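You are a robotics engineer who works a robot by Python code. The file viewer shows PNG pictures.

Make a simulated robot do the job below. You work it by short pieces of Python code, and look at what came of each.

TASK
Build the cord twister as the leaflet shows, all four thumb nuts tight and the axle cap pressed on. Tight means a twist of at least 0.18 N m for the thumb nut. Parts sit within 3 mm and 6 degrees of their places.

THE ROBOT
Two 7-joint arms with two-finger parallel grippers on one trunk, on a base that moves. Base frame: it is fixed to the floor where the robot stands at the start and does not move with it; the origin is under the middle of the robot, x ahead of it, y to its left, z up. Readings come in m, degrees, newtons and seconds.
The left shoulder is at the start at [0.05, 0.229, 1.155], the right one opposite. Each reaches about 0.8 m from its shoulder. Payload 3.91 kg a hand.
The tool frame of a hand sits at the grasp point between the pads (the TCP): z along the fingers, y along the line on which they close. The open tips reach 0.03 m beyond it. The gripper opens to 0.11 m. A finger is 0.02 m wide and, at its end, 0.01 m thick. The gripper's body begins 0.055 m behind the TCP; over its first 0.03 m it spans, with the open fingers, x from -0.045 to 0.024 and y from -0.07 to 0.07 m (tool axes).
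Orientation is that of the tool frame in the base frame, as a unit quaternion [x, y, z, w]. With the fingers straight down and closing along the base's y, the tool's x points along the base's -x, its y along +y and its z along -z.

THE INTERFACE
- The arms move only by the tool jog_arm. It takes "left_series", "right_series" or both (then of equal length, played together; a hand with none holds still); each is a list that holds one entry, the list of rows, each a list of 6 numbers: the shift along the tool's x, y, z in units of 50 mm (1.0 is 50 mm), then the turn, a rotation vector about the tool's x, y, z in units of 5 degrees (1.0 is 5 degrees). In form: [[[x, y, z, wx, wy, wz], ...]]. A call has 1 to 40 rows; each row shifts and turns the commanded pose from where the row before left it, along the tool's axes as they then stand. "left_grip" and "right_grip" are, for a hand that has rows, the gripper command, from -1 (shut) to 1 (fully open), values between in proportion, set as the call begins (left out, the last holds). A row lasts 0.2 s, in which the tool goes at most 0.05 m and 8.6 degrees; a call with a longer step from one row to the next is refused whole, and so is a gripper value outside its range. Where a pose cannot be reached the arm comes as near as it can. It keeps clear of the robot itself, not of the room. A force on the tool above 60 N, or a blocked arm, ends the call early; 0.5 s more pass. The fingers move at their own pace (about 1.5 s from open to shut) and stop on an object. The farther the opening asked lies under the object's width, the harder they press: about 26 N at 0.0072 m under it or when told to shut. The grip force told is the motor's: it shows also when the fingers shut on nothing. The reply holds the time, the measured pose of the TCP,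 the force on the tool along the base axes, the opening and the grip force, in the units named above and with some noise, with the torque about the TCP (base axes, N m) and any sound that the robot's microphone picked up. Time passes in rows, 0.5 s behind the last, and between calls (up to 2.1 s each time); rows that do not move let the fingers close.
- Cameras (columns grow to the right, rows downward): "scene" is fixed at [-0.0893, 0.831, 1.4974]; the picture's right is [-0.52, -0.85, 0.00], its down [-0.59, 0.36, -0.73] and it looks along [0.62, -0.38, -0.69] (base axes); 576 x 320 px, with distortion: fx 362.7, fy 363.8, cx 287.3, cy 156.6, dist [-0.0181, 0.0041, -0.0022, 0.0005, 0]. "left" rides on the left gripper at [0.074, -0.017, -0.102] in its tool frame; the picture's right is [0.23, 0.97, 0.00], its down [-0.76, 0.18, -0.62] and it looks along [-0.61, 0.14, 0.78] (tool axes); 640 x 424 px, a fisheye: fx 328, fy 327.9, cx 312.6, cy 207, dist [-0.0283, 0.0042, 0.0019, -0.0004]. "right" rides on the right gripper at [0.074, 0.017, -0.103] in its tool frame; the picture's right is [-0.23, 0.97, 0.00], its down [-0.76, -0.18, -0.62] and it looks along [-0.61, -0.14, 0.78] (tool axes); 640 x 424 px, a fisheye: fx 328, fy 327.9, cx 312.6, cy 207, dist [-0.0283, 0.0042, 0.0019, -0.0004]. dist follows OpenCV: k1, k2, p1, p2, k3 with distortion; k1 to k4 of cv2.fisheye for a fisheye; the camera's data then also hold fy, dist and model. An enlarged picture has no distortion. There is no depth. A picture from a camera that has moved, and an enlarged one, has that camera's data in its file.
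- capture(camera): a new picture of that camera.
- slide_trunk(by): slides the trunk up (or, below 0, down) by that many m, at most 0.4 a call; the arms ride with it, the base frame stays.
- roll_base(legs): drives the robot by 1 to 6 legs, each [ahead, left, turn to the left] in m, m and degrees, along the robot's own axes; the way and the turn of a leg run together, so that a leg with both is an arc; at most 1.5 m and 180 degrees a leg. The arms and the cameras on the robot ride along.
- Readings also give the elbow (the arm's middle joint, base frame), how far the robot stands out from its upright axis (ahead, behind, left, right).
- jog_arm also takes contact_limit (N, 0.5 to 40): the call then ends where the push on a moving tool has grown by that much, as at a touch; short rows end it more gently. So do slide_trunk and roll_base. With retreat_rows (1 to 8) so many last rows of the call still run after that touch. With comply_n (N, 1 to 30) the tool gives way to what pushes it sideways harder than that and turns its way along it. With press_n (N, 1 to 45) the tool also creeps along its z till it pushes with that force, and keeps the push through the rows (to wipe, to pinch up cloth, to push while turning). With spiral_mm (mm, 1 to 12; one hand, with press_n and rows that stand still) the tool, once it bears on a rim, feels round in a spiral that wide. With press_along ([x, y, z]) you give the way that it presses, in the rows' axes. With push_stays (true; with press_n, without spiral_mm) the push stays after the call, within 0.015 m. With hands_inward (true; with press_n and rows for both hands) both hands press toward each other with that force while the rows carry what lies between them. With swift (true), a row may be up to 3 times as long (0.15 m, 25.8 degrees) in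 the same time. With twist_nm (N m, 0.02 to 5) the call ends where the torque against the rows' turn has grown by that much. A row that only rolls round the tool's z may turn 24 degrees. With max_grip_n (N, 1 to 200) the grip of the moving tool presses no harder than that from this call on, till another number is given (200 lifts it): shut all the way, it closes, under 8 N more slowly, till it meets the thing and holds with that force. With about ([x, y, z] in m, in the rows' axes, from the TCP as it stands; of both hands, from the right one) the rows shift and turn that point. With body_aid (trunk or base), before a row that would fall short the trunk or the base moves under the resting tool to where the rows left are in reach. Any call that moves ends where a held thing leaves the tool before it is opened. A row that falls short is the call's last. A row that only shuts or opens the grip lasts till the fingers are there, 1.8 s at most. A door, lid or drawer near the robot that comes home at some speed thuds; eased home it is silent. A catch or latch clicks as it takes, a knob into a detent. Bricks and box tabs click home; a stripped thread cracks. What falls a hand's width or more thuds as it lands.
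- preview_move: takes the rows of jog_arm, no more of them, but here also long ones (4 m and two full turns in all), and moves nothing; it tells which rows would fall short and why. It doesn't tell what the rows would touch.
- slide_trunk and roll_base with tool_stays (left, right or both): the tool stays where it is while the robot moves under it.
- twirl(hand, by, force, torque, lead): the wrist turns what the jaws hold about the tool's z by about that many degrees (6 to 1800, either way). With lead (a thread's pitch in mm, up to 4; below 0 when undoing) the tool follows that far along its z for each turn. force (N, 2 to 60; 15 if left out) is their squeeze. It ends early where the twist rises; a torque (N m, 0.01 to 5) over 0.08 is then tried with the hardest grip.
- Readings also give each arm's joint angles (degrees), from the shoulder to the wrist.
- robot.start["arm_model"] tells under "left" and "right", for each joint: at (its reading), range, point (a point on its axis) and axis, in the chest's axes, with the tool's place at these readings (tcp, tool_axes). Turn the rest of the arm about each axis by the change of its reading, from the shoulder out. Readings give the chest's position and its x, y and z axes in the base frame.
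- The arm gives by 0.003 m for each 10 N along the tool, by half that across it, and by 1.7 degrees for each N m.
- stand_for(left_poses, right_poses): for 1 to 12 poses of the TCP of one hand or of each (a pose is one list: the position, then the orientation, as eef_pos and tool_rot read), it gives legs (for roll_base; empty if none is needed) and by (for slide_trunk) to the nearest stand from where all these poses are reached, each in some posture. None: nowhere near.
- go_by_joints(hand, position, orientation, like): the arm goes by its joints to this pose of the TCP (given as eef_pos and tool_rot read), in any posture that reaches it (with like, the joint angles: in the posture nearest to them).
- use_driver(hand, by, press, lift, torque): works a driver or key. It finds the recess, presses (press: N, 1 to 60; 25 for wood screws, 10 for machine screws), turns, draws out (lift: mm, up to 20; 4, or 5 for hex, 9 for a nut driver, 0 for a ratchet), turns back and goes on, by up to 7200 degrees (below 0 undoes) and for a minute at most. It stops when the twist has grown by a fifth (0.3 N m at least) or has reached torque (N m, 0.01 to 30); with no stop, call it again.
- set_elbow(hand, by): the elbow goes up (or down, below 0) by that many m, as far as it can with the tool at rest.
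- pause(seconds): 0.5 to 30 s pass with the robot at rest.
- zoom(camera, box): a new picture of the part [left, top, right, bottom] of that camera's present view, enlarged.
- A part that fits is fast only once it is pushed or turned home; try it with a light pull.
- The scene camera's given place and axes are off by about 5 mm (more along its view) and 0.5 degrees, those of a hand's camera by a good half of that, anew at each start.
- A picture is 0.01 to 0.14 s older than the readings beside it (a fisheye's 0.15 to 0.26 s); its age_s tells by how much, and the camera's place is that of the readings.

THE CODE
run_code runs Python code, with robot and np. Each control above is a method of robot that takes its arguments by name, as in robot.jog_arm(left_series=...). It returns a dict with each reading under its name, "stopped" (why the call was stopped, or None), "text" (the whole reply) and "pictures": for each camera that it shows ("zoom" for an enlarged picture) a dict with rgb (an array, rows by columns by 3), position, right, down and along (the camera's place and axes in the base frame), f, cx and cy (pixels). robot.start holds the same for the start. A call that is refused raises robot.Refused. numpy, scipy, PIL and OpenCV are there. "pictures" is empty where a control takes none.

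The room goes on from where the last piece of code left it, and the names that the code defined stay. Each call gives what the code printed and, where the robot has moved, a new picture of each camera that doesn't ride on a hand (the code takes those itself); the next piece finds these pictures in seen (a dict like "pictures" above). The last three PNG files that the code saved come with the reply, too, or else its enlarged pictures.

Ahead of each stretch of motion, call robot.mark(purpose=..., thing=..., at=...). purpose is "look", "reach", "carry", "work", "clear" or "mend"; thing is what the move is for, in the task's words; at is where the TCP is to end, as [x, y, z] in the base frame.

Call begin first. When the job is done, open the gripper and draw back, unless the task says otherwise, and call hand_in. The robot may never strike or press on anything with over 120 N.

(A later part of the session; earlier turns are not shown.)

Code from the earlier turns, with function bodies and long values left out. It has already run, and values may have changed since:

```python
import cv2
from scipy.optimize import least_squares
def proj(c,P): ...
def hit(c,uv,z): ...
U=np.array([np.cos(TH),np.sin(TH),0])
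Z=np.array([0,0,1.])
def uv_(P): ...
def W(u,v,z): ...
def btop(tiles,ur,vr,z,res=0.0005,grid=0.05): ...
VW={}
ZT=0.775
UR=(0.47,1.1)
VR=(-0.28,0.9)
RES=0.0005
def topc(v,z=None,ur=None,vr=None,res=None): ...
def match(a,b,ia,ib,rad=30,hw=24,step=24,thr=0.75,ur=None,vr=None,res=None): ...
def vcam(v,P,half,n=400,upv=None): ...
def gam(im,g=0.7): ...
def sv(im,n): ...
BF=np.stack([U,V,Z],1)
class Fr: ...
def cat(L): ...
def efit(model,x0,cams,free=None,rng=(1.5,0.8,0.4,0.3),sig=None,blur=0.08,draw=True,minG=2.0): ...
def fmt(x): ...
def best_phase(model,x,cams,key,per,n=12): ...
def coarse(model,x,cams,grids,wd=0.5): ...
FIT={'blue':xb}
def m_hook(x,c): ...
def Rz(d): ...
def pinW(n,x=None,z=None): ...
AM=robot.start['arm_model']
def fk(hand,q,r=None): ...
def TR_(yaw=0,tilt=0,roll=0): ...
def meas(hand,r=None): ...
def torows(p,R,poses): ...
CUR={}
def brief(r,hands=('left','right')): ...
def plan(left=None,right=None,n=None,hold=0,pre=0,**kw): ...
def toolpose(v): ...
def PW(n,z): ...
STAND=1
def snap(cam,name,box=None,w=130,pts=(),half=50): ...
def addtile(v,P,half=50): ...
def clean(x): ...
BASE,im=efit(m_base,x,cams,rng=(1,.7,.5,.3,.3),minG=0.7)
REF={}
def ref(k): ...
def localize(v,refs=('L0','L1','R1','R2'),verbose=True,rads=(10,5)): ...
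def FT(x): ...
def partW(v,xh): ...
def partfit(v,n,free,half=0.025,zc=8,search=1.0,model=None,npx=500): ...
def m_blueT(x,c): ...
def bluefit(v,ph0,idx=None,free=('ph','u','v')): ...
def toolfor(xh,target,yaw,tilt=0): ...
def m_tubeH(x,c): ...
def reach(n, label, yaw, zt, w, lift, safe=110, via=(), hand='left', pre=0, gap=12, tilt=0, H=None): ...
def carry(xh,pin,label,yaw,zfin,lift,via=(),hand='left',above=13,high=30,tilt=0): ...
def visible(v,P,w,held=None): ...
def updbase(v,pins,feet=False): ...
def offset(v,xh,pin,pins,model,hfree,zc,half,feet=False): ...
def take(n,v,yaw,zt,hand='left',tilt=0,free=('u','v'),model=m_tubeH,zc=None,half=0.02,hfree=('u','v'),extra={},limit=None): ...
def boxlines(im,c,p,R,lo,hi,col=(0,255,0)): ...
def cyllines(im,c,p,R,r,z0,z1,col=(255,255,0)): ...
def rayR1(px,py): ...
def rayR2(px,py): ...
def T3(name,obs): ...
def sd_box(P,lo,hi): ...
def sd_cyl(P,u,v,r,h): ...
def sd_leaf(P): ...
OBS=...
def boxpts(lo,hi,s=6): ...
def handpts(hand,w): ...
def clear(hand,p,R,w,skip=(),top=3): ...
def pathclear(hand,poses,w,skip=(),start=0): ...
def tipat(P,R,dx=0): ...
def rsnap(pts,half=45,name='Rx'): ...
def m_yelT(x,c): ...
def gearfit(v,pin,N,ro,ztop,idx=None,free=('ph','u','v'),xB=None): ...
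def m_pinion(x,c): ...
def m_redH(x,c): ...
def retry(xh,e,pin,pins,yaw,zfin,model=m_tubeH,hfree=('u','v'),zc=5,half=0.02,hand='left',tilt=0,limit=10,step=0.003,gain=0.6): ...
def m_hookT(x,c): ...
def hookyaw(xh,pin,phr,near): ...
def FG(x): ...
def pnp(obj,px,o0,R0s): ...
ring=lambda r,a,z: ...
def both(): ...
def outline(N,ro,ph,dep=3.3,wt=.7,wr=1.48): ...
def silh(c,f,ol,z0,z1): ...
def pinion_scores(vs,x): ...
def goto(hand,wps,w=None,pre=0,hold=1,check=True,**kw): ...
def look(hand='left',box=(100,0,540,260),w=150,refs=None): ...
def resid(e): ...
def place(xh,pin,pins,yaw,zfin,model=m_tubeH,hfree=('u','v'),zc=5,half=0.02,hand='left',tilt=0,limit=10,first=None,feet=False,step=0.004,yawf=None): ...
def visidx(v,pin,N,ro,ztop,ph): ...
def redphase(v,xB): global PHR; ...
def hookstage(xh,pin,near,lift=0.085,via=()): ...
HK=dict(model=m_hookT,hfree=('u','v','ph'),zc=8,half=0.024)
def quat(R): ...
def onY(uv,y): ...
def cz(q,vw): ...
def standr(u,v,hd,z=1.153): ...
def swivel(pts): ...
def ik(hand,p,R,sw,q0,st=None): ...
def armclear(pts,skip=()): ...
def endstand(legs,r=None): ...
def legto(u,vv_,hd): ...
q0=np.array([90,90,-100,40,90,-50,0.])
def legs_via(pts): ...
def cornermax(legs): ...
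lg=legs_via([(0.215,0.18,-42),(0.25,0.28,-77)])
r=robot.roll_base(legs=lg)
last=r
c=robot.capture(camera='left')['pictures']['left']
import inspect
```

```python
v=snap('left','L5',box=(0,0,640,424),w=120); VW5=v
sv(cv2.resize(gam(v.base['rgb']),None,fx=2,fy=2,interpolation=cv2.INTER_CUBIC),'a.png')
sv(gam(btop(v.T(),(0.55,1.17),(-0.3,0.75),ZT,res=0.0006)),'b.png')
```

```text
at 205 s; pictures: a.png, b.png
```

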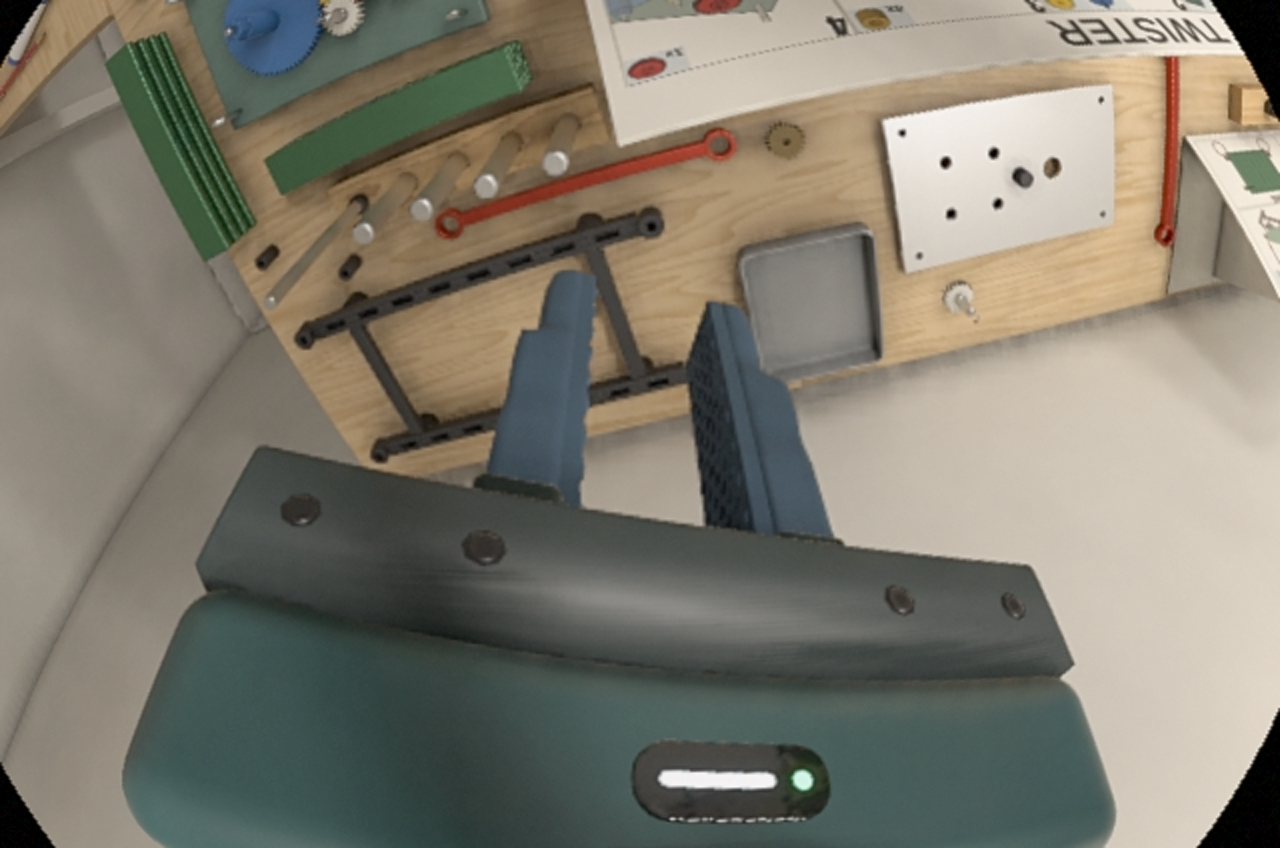

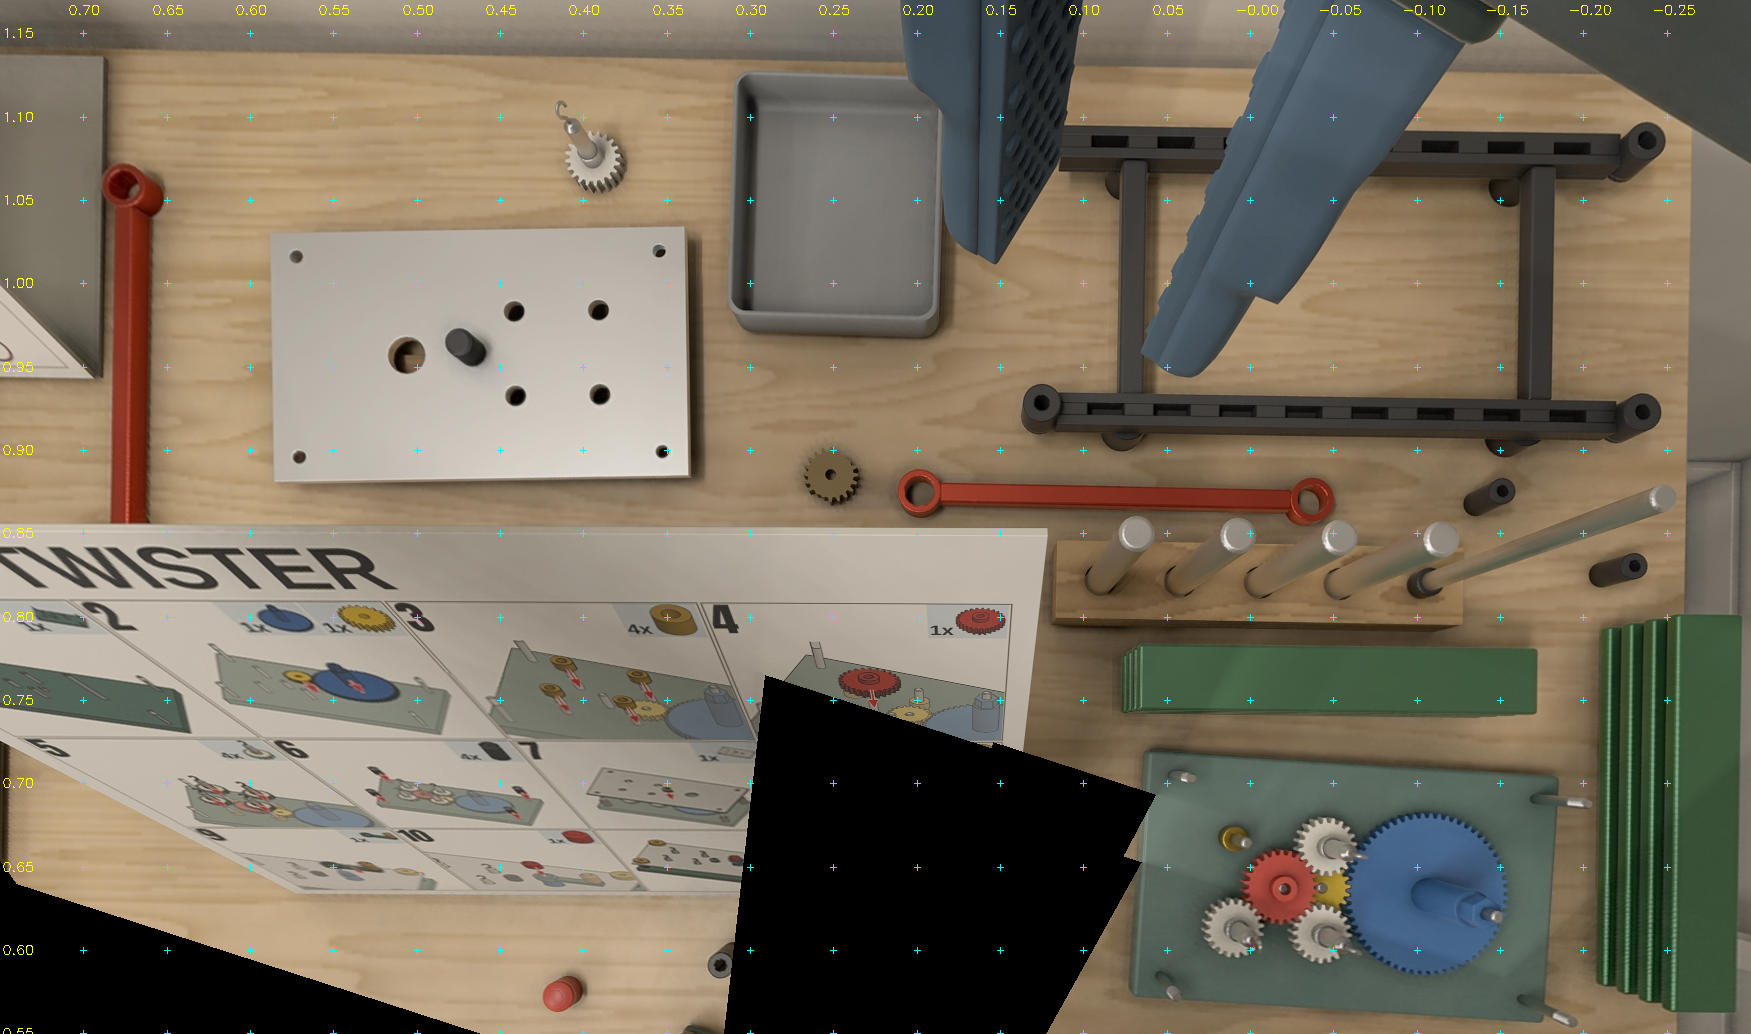

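```python
print(UR,VR,RES); print({k:(uv_(x.p)*1e3).round(0).tolist() for k,x in VW.items()})
v=VW5; ta=topc(v)
for k in ['S','L0','R0','L1','R1','L2','R2','L3','L4']:
    m=match(v,VW[k],ta,ref(k),rad=24,hw=16,step=14)
    if m:
        d=np.array([uv_(x[5]) for x in m])*1e3; P=np.array([uv_(hit(v.c(),proj(v.c(),v.p+v.R@x[2]),ZT)) if False else uv_(v.p+(v.R@x[2])*((ZT-v.p[2])/(v.R@x[2])[2])) for x in m])
        print(k,len(m),np.median(d,0).round(2),d.std(0).round(2),P.min(0).round(2),P.max(0).round(2))
sv(cv2.resize(gam(ta),None,fx=.4,fy=.4),'a.png')
```

```text
(0.47, 1.1) (-0.28, 0.9) 0.0005
{'S': [229.0, 804.0, 1499.0], 'L0': [410.0, 244.0, 1169.0], 'R0': [341.0, -67.0, 1218.0], 'L1': [535.0, 425.0, 1170.0], 'R1': [583.0, 109.0, 1218.0], 'L2': [492.0, 539.0, 951.0], 'R2': [592.0, -336.0, 1192.0], 'L3': [483.0, 590.0, 950.0], 'L4': [561.0, -109.0, 1051.0]}
S 901 [0.07 0.38 0.  ] [0.84 2.04 0.  ] [ 0.49 -0.25  0.79] [1.08 0.87 0.79]
L0 498 [0.05 0.35 0.  ] [1.21 2.28 0.  ] [ 0.49 -0.25  0.79] [0.93 0.88 0.79]
R0 488 [-0.   0.4  0. ] [1.28 2.81 0.  ] [ 0.49 -0.25  0.79] [0.96 0.46 0.79]
L1 388 [0.11 0.3  0.  ] [0.6  3.28 0.  ] [ 0.49 -0.25  0.79] [1.06 0.75 0.79]
R1 789 [0.08 0.4  0.  ] [1.48 2.59 0.  ] [ 0.49 -0.25  0.79] [1.04 0.73 0.79]
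L2 130 [0.26 0.34 0.  ] [1.49 4.01 0.  ] [0.55 0.33 0.79] [0.66 0.72 0.79]
R2 516 [0.07 0.3  0.  ] [0.81 2.89 0.  ] [ 0.49 -0.25  0.79] [1.05 0.31 0.79]
L3 29 [0.12 0.49 0.  ] [0.25 4.3  0.  ] [0.59 0.52 0.79] [0.63 0.67 0.79]
L4 138 [0.11 0.43 0.  ] [1.22 3.56 0.  ] [ 0.49 -0.21  0.79] [0.88 0.31 0.79]
at 205 s; pictures: a.png
```

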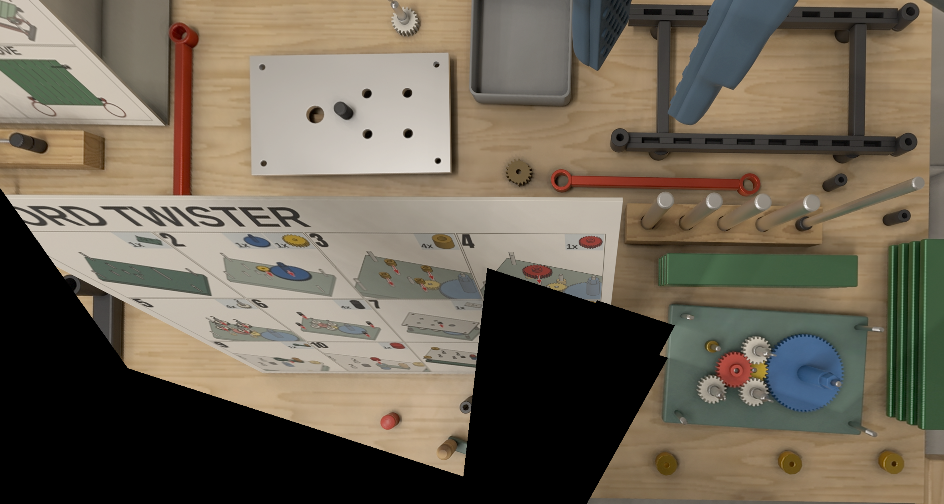

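```python
UR=(0.47,1.15); REF.clear()
localize(v,('S','L0','L1','R1','R2'),rads=(8,4)); VW['L5']=v; CUR['left']=toolpose(v)
FIT['h4']=dict(u=1069.,v=391.,r=4.7,t=7.95,ro=16.32,ph=0.)
addtile(v,PW('h4',15),30)
c=vcam(v,PW('h4',20),0.04,600); x=dict(FIT['h4'])
x['ph']=best_phase(m_hook,x,[c],'ph',18)
x=coarse(m_hook,x,[c],dict(u=np.arange(-4,4.1,1),v=np.arange(-4,4.1,1),ph=np.arange(-9,9,3)),0.5)
x,im=efit(m_hook,x,[c],free=('u','v','ph')); print(fmt(x)); FIT['h4']=x
c2=vcam(v,W(0.955,0.45,ZT+0.015),0.14,1000)
sv(im[0],'a.png'); sv(gam(c2['rgb']),'b.png')
S4=snap('scene','S4',pts=[W(0.955,0.45,ZT),W(0.955,0.53,ZT),W(0.955,0.37,ZT)],half=48)
c3=vcam(S4,W(0.955,0.45,ZT+0.015),0.15,800); sv(gam(c3['rgb']),'c.png')
```

```text
loc 2824 corr [ 0.19  0.89  0.11 -0.04  0.03 -0.01] tool [ 800.78  148.23 1193.63] [-31.24  -0.02   0.02]
{'u': 1070.04, 'v': 391.69, 'r': 4.7, 't': 7.95, 'ro': 16.32, 'ph': 6.07, '_rms': 0.04}
at 205 s; pictures: a.png, b.png, c.png
```

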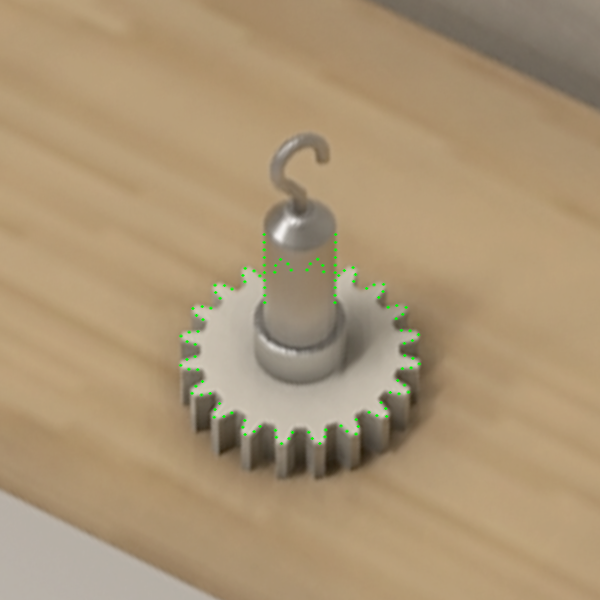

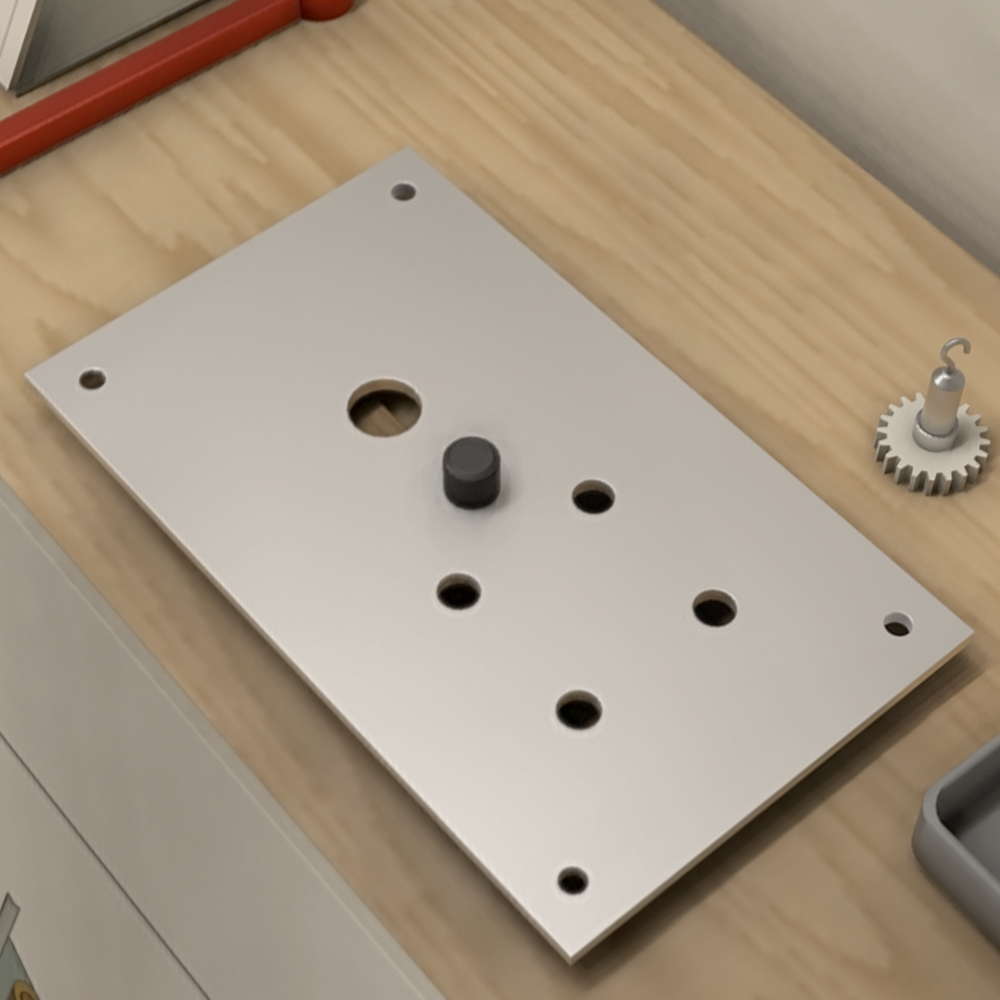

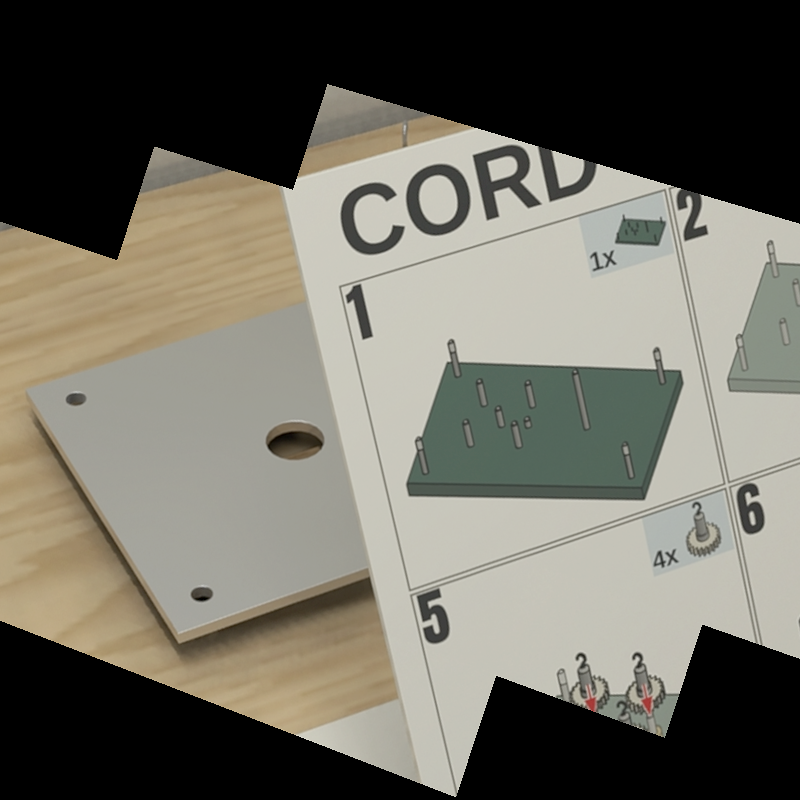

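```python
def plholes(x):
    h=x['h']; return dict(hFL=(h,h,x['rhh']),hFR=(h,-h,x['rhh']),hNL=(-h,h,x['rhh']),hNR=(-h,-h,x['rhh']),blue=(0,-x['db'],x['rb']),
      sFL=(x['sa'],x['sl'],x['rs']),sFR=(x['sa'],-x['sr'],x['rs']),sNL=(-x['sa'],x['sl'],x['rs']),sNR=(-x['sa'],-x['sr'],x['rs']))
def plfr(x):   # origin: top face, over the red pin
    f=FT(x); return Fr(f.o,f.R@Rz(x['yaw']))
def m_plate(x,c):
    f=plfr(x); cp=c['position']; L=[]; hs=plholes(x)
    for k in c['feat']:
        if k in hs: a,b,r=hs[k]; L.append(f.circ(cp,r,0,n=24,at=(a,b)))
        elif k=='knob':
            at=(x['ka'],x['kb']); L+=[f.sil(cp,x['rk'],2,x['Hk']-2,n=6,at=at),f.circ(cp,x['rk'],0,-70,70,at=at),f.circ(cp,x['rk']-0.7,x['Hk'],110,250,at=at)]
        elif k=='rim':
            A=x['sa']+x['mg']; B0=x['sl']+x['mg']; B1=-x['sr']-x['mg']; C=[(A,B0,0),(-A,B0,0),(-A,B1,0),(A,B1,0)]
            L+=[f.seg(C[i],C[(i+1)%4],20,0.05) for i in range(4)]
    return cat(L)
PL=dict(u=955.,v=405.,z0=15.,yaw=180.7,h=24.45,db=87.17,sa=58.1,sl=60.1,sr=150.2,rhh=5.8,rb=10.6,rs=3.8,mg=14.,ka=0.,kb=-56.,rk=7.5,Hk=16.)
# first guess from picked hole centres
px=dict(sFR=(92,379),sNR=(403,191),sNL=(898,624),sFL=(573,880),blue=(385,408),hNR=(593,497),hFR=(458,592),hNL=(714,608),hFL=(579,709))
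def r0(y):
    x=dict(PL,u=y[0],v=y[1],z0=y[2],yaw=y[3]); f=plfr(x); hs=plholes(x); return np.concatenate([proj(c2,f.w([*hs[k][:2],0]))-np.array(p) for k,p in px.items()])
s=least_squares(r0,[955,405,15,180.7]); print(s.x,s.fun.round(1)); PL.update(zip(('u','v','z0','yaw'),s.x))
kb=uv_(hit(c2,(472,487),ZT+PL['z0']*1e-3)); print(kb, (hit(c2,(472,487),ZT+PL['z0']*1e-3)-plfr(PL).o)@plfr(PL).R*1e3)
k_=(hit(c2,(472,487),ZT+PL['z0']*1e-3)-plfr(PL).o)@plfr(PL).R*1e3; PL['ka'],PL['kb']=k_[:2]
for P in [plfr(PL).w([a,b,0]) for a in (-50,0,50) for b in (50,-10,-70,-140)]: addtile(v,P,30)
c2=vcam(v,W(0.955,0.45,ZT+0.015),0.14,1800); c2['feat']=list(plholes(PL))+['knob','rim']
c3=vcam(S4,W(0.955,0.52,ZT+0.015),0.09,800); c3['feat']=['sFR','sNR','blue']
x,im=efit(m_plate,PL,[c2],free=('u','v','z0','yaw','rhh','rb','rs','mg','ka','kb','rk','Hk'),rng=(2,1.2,.8,.5,.4)); print(fmt(x))
x2,im2=efit(m_plate,x,[c2],free=('u','v','yaw','rhh','rb','rs','mg','h','db','sa','sl'),rng=(.5,.4)); print(fmt(x2))
x3,im3=efit(m_plate,x,[c3],free=('u','v'),rng=(1.5,.8,.5,.4)); print(fmt(x3))
sv(im[0],'a.png'); sv(im3[0],'b.png')
```

```text
[950.7656 408.1568  17.1086 180.9067] [ 0.1  0.6  0.3  0.6 -0.3  0.3 -0.   0.4 -0.9 -0.8  0.1 -0.6  0.5 -1.
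  0.5 -0.2 -0.3  0.6]
[0.9508 0.4571 0.8048] [ -0.8513 -48.8931   0.    ]
{'u': 950.96, 'v': 408.41, 'z0': 16.98, 'yaw': 180.91, 'h': 24.45, 'db': 87.17, 'sa': 58.1, 'sl': 60.1, 'sr': 150.2, 'rhh': 5.96, 'rb': 10.73, 'rs': 3.79, 'mg': 13.97, 'ka': -0.84, 'kb': -49.03, 'rk': 7.94, 'Hk': 13.75, '_rms': 0.04}
{'u': 950.95, 'v': 408.42, 'z0': 16.98, 'yaw': 180.9, 'h': 24.44, 'db': 87.09, 'sa': 58.07, 'sl': 60.12, 'sr': 150.2, 'rhh': 5.96, 'rb': 10.75, 'rs': 3.79, 'mg': 14.0, 'ka': -0.84, 'kb': -49.03, 'rk': 7.94, 'Hk': 13.75, '_rms': 0.03}
{'u': 950.71, 'v': 408.61, 'z0': 16.98, 'yaw': 180.91, 'h': 24.45, 'db': 87.17, 'sa': 58.1, 'sl': 60.1, 'sr': 150.2, 'rhh': 5.96, 'rb': 10.73, 'rs': 3.79, 'mg': 13.97, 'ka': -0.84, 'kb': -49.03, 'rk': 7.94, 'Hk': 13.75, '_rms': 0.09}
at 205 s; pictures: a.png, b.png
```

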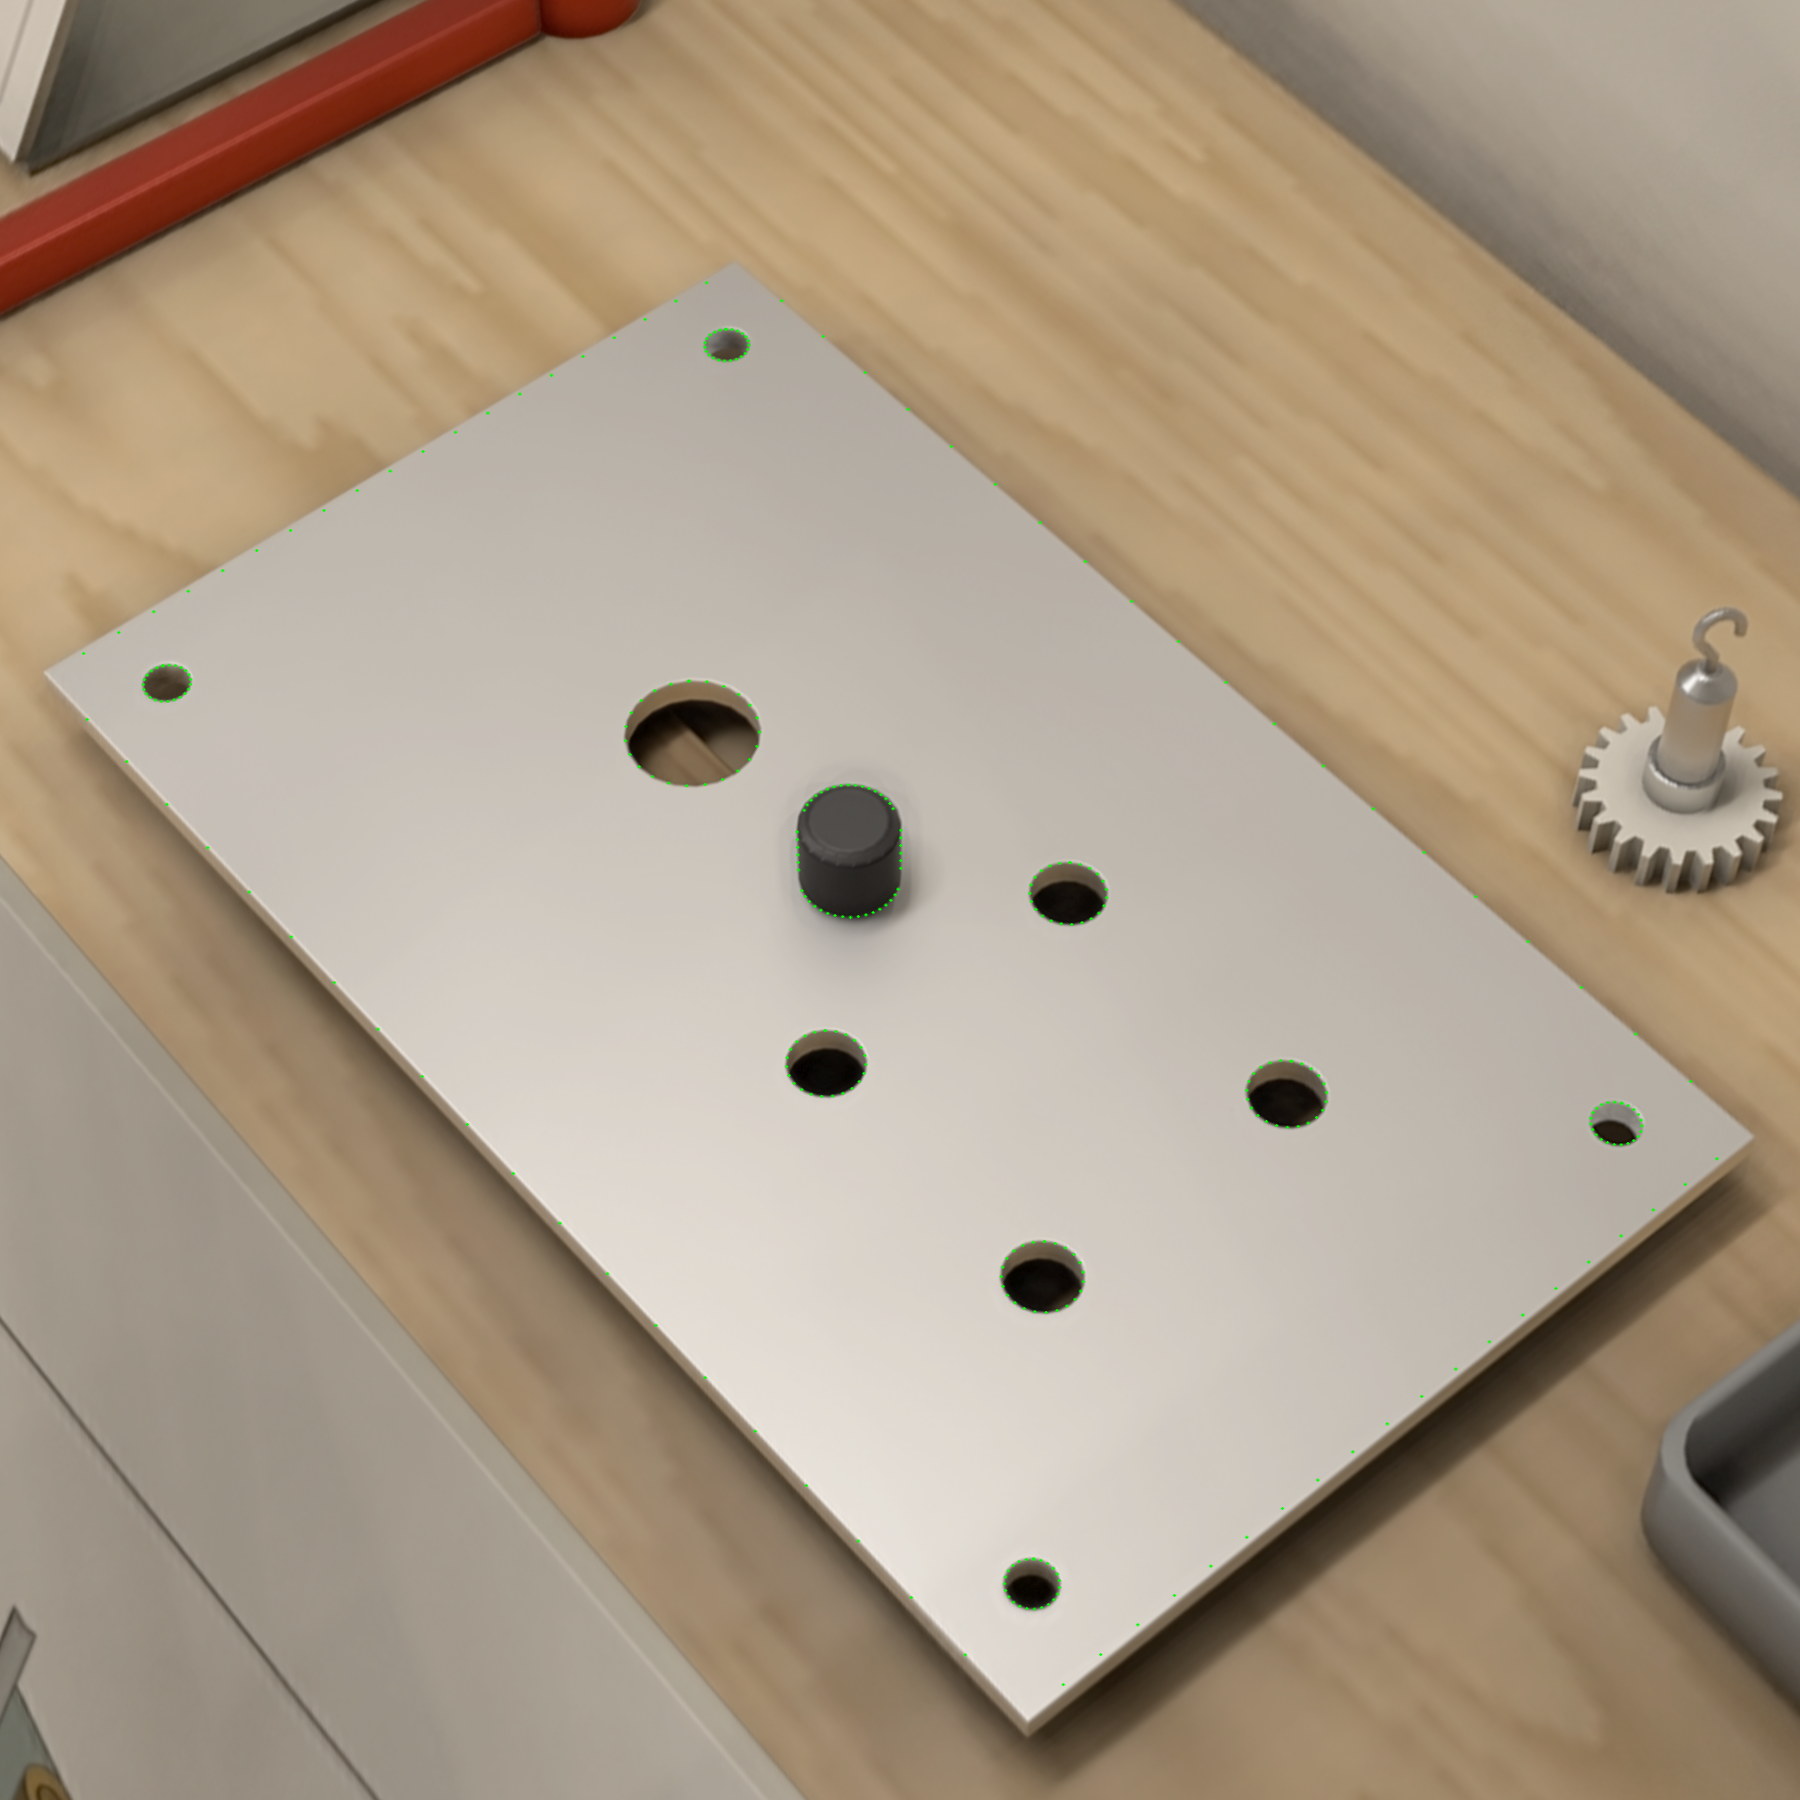

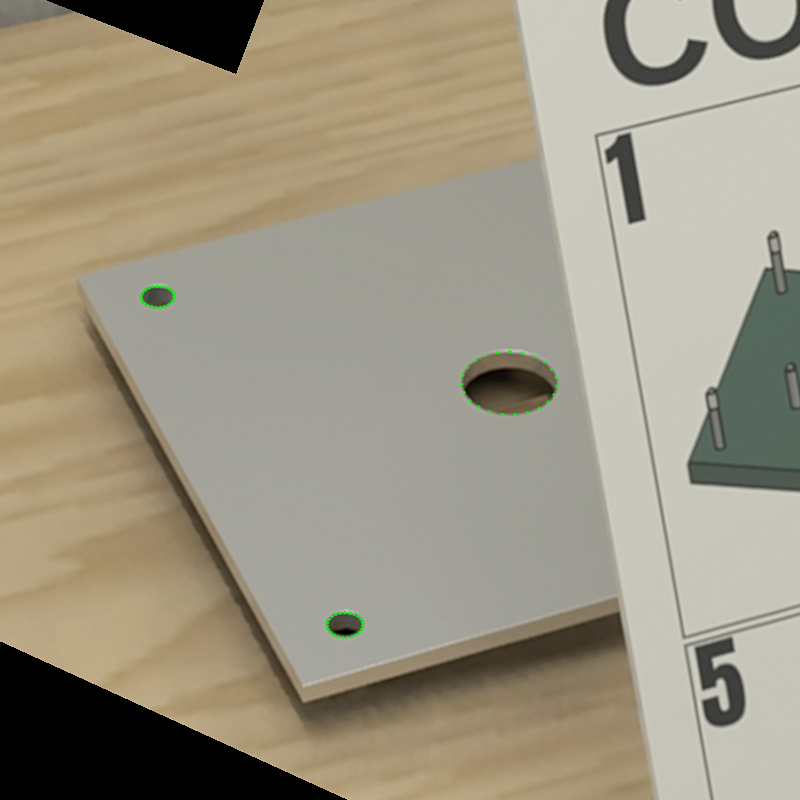

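```python
PL=clean(x); PL['t']=5.0
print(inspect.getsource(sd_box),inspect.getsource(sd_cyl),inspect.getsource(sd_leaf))
q0=np.array(last['left_joint angles']); print('swivel now',swivel(fk('left',q0)[2]),AM['left']['range'])
for yaw in (-10,0,10,20):
  for tilt in (-6,-10,-14):
    R=TR_(yaw,tilt); p,_=tipat(PW('h4',18.5),R); o=[]
    for sw in (10,25,40,55,70):
        q,e,pts=ik('left',p,R,sw,q0); o.append((sw,round(e,1),armclear(pts,('wall',))[1],round(swivel(pts))))
    print(yaw,tilt,o,q.round(0),clear('left',p,R,0.026))
```

```text
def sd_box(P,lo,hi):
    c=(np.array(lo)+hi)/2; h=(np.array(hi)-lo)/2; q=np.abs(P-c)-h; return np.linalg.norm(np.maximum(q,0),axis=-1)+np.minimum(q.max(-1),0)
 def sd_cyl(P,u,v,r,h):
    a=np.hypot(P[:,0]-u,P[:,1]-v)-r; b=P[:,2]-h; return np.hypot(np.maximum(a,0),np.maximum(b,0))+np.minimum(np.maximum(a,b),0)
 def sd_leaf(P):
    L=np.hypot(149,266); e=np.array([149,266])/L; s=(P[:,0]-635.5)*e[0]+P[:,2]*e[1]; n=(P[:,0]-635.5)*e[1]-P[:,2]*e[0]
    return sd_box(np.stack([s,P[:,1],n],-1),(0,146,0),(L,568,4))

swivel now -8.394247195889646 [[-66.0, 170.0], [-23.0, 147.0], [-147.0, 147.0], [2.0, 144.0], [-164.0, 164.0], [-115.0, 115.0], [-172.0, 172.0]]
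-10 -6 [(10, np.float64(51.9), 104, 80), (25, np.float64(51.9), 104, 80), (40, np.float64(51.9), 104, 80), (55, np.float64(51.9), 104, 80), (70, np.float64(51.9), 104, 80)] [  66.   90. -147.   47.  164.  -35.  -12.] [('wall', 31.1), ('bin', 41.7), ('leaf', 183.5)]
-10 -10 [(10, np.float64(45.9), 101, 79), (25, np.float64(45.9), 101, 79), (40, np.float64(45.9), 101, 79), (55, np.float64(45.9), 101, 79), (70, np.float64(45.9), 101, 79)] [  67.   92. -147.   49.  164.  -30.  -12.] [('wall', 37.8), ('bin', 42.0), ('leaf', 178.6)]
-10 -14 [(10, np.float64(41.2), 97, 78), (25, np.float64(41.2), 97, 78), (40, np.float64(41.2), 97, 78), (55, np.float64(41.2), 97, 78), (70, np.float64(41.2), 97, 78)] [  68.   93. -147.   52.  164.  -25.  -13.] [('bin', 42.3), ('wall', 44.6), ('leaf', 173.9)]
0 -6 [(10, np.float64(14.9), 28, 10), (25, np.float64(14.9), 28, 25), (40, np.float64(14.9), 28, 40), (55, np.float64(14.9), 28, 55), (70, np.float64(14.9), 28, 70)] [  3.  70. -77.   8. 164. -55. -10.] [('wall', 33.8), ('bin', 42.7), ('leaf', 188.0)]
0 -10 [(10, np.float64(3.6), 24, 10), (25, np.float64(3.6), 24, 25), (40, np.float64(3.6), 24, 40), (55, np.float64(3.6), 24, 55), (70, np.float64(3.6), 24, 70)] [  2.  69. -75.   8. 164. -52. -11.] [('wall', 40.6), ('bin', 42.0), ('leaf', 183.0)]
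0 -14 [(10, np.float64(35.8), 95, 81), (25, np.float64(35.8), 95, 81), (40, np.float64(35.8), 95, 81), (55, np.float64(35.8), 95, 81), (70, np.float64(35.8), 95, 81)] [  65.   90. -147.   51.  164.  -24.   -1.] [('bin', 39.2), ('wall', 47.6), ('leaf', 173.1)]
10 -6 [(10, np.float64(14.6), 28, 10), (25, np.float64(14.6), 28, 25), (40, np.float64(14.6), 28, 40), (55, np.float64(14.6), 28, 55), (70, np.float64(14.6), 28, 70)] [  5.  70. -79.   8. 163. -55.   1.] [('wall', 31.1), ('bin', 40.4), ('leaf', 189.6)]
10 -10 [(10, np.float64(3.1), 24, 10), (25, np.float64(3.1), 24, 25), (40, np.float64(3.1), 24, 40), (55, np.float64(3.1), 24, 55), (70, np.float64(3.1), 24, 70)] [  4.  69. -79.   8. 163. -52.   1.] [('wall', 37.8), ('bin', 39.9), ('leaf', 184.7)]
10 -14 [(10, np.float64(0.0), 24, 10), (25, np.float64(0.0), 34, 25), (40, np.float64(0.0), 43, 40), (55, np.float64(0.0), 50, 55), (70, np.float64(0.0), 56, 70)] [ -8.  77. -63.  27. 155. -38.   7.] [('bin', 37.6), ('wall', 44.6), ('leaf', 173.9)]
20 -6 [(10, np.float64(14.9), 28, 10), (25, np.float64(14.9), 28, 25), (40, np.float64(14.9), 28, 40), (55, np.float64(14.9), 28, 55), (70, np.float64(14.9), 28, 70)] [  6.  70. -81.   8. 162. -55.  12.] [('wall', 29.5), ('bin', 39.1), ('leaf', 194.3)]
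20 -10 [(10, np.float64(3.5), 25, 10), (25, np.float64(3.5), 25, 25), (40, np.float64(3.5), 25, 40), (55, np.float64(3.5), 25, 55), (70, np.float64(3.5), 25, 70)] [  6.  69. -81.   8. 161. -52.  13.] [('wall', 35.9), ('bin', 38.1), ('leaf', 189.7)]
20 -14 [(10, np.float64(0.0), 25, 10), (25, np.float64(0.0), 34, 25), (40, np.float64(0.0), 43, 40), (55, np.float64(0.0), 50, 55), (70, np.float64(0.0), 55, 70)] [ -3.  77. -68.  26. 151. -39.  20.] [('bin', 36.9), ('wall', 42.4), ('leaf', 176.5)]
at 205 s; pictures: none, as the robot has not moved
```

```python
def sd_plate(P,x=None):
    x=x or PL; f=plfr(x); Pw=(P+[0,0,ZT*1e3])@BF.T*1e-3; q=(Pw-f.o)@f.R*1e3
    return sd_box(q,(-72.1,-164.2,-17),(72.1,74.1,0))
OBS['plate']=sd_plate
R=TR_(10,-15); pg,_=tipat(PW('h4',18.5),R); pa=pg+W(-0.025,0,0.11)
wps=[(pa,R)]
pl=plan(left=wps,hold=0); print(len(pl['left']),pathclear('left',pl['left'],0.026))
print(robot.preview_move(left_series=[torows(*CUR['left'],pl['left']+[(pg+0.05*Z,R),(pg,R)])])['text'])
q=q0
for p_,R_ in pl['left']+[(pg+0.05*Z,R),(pg,R)]:
    q,e,pts=ik('left',p_,R_,-8,q); print((uv_(p_)*1e3).round(0),q.round(0),round(e,1),armclear(pts,('wall',)))
```

```text
12 [(11, 'wall', 71.3), (6.5, 'leaf', 72.1), (7, 'leaf', 72.9), (2.5, 'leaf', 73.1)]
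every row is in reach
[ 807.  154. 1187.] [  83.  111.  -66.  115.   99. -105.   52.] 0.0 ('leaf', 186)
[ 824.  172. 1169.] [  88.  114.  -73.  114.   96. -103.   51.] 0.0 ('leaf', 177)
[ 848.  197. 1144.] [  93.  118.  -81.  113.   90. -100.   48.] 0.0 ('leaf', 167)
[ 872.  221. 1119.] [ 97. 121. -88. 110.  85. -97.  46.] 0.0 ('leaf', 158)
[ 895.  245. 1095.] [100. 124. -93. 107.  81. -94.  44.] 0.0 ('leaf', 149)
[ 919.  270. 1070.] [104. 126. -98. 102.  77. -90.  43.] 0.0 ('leaf', 140)
[ 943.  294. 1045.] [ 107.  127. -102.   97.   73.  -86.   41.] 0.0 ('leaf', 125)
[ 967.  318. 1021.] [ 110.  128. -106.   91.   70.  -82.   40.] 0.0 ('leaf', 109)
[990. 342. 996.] [ 113.  128. -110.   83.   68.  -78.   38.] 0.0 ('leaf', 93)
[1014.  367.  971.] [ 117.  127. -114.   75.   67.  -73.   36.] 0.0 ('leaf', 78)
[1031.  384.  953.] [ 121.  126. -118.   67.   66.  -70.   35.] 0.0 ('leaf', 67)
[1037.  390.  947.] [ 122.  125. -119.   64.   66.  -68.   34.] 0.0 ('leaf', 64)
[1062.  390.  887.] [ 139.  120. -136.   45.   68.  -60.   25.] 0.0 ('leaf', 34)
[1062.  390.  837.] [ 156.  121. -147.   30.   66.  -54.   18.] 0.0 ('leaf', 5)
at 205 s; pictures: scene
```

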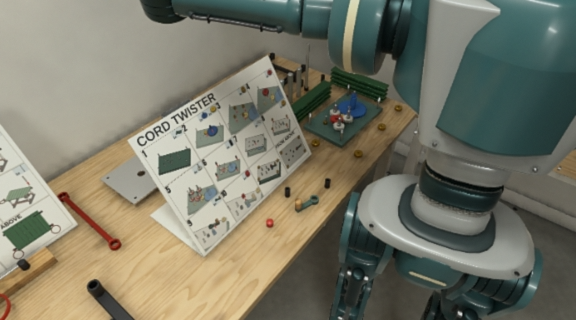

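```python
print(AM['left']['axis'],AM['left']['at'])
q=q0
for p_,R_ in pl['left']: q,e,pts=ik('left',p_,R_,-8,q)
qa=q.copy()
for sw in range(-8,80,8):
    q,e,pts=ik('left',pa,R,sw,q); q2=q.copy(); o=[]
    for t in np.linspace(0,1,8): q2,e2,pts2=ik('left',pa+(pg-pa)*t,R,sw,q2)
    print(sw,q.round(0),round(e,1),round(pts[3][2],3),armclear(pts,('wall',)),'| grasp',q2.round(0),round(e2,1),round(swivel(pts2)),armclear(pts2,('wall',)))
q=q0
for sw in range(-8,80,8):
    q,e,pts=ik('left',*CUR['left'],sw,q); print('here',sw,q.round(0),round(e,1),round(pts[3][2],3))
```

```text
[[0.0, -1.0, 0.0], [0.9818, 0.0, -0.1901], [-0.0617, -0.9458, -0.3188], [0.1219, 0.3098, -0.9429], [-0.8935, 0.4479, 0.0317], [-0.4481, -0.894, 0.0], [-0.0001, 0.0, 1.0]] [-10.96, 108.95, 17.39, 112.25, 109.36, -88.18, 26.64]
-8 [ 122.  125. -119.   64.   66.  -68.   34.] 0.0 1.183 ('leaf', 64) | grasp [ 156.  121. -147.   30.   66.  -54.   18.] 0.0 -13 ('leaf', 5)
0 [ 115.  123. -120.   64.   72.  -64.   36.] 0.0 1.203 ('leaf', 78) | grasp [ 156.  121. -147.   30.   66.  -54.   18.] 0.0 -13 ('leaf', 5)
8 [ 108.  121. -121.   64.   78.  -60.   37.] 0.0 1.222 ('leaf', 91) | grasp [ 156.  121. -147.   30.   66.  -54.   18.] 0.1 -13 ('leaf', 5)
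16 [ 101.  119. -122.   64.   85.  -56.   38.] 0.0 1.241 ('leaf', 104) | grasp [ 156.  121. -147.   30.   66.  -54.   18.] 0.1 -13 ('leaf', 5)
24 [  94.  117. -122.   64.   91.  -51.   38.] 0.0 1.26 ('leaf', 115) | grasp [ 156.  121. -147.   30.   66.  -54.   18.] 0.1 -13 ('leaf', 5)
32 [  85.  114. -121.   64.   98.  -47.   37.] 0.0 1.277 ('leaf', 125) | grasp [ 156.  121. -147.   30.   66.  -54.   18.] 0.1 -13 ('leaf', 5)
40 [  76.  112. -119.   64.  106.  -43.   36.] 0.0 1.293 ('leaf', 133) | grasp [ 156.  121. -147.   30.   66.  -54.   18.] 0.1 -13 ('leaf', 5)
48 [  66.  110. -116.   64.  115.  -39.   34.] 0.0 1.307 ('leaf', 139) | grasp [-27.  74. -23.  30. 127. -39.  16.] 0.0 48 ('leaf', 50)
56 [  54.  109. -112.   64.  124.  -35.   30.] 0.0 1.319 ('leaf', 144) | grasp [-24.  76. -35.  30. 136. -38.  13.] 0.0 56 ('leaf', 54)
64 [  41.  107. -107.   64.  135.  -32.   25.] 0.0 1.329 ('leaf', 148) | grasp [-18.  77. -48.  30. 146. -36.  11.] 0.0 64 ('leaf', 57)
72 [  27.  106. -100.   64.  148.  -29.   19.] 0.0 1.336 ('leaf', 150) | grasp [ -9.  79. -64.  30. 156. -35.   7.] 0.0 72 ('leaf', 60)
here -8 [  81.  110.  -63.  115.  101. -105.   53.] 0.0 1.3
here 0 [ 65. 113. -53. 115. 105. -99.  51.] 0.0 1.333
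here 8 [ 54. 117. -47. 115. 109. -92.  49.] 0.0 1.366
here 16 [ 44. 122. -43. 115. 113. -86.  47.] 0.0 1.398
here 24 [ 36. 127. -41. 115. 117. -80.  44.] 0.0 1.429
here 32 [ 30. 132. -40. 115. 122. -74.  41.] 0.0 1.458
here 40 [ 23. 137. -40. 115. 128. -68.  36.] 0.0 1.484
here 48 [ 18. 142. -41. 115. 134. -63.  32.] 0.0 1.508
here 56 [ 13. 147. -42. 115. 141. -58.  26.] 0.0 1.528
here 64 [ 13. 147. -42. 115. 141. -58.  26.] 0.0 1.528
here 72 [ 13. 147. -42. 115. 141. -58.  26.] 0.0 1.528
at 205 s; pictures: none, as the robot has not moved
```

```python
robot.mark(purpose='reach',thing='hook gear',at=pg.tolist())
r=goto('left',[(pa,R)],hold=0)
pts=fk('left',last['left_joint angles'])[2]; print('swivel',swivel(pts),armclear(pts,('wall',)),pts[3])
```

```text
left err mm [-2.2  0.3 -0.1]
left uvz [1034.7  390.5  947. ] ang [ 10.37 -15.    -0.29] F [-0.2  1.6  0.5] M [ 0.    0.01 -0.02] w 0.0256 0.0 q [93.3, 117.1, -121.2, 65.5, 91.0, -51.5, 38.6] elb [0.73 0.47 1.26]
t 207.8 chest z 1.2775 stopped: None ["left joints allow a turn about the tool's z of: [210.0, -130.0]", 'stops so far: 2']
swivel 23.682776173962527 ('leaf', 115) [0.5011 0.7104 1.2598]
at 208 s; pictures: scene
```

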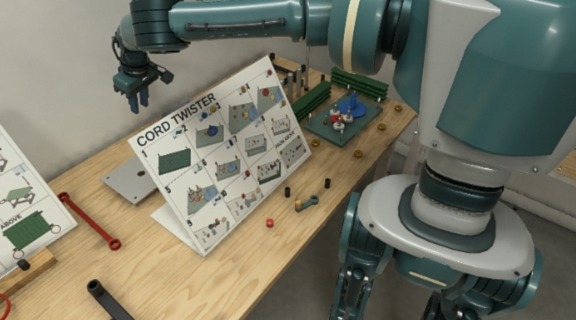

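```python
r=robot.set_elbow(hand='left',by=0.074); last=r; brief(r,('left',))
pts=fk('left',last['left_joint angles'])[2]; print('swivel',swivel(pts),armclear(pts,('wall',)),pts[3])
v=look(box=(100,0,540,300),refs=('L5','S','R1','R2'))
x,im=partfit(v,'h4',['u','v','ph'],half=0.035,zc=15); sv(np.hstack([cv2.resize(gam(v.base['rgb']),(755,500)),im]),'a.png')
```

```text
left uvz [1034.9  390.7  946.5] ang [ 10.23 -14.99  -0.27] F [ 0.5 -0.4 -0.6] M [0.07 0.01 0.  ] w 0.0256 0.0 q [44.8, 107.6, -108.8, 65.2, 132.1, -31.9, 27.1] elb [0.76 0.41 1.33]
t 209.8 chest z 1.2786 stopped: None ['stops so far: 2']
swivel 62.108987665612354 ('leaf', 145) [0.5526 0.665  1.3276]
loc 904 corr [ 0.7   0.94 -0.68 -0.03 -0.03  0.05] tool [1036.36  390.54  945.94] [ 10.25 -14.93  -0.3 ]
dev [-0.5  0.3 -1.2]
h4 {'u': np.float64(-0.12), 'v': np.float64(-0.04), 'ph': np.float64(-0.03)} 0.044
at 210 s; pictures: scene, a.png
```

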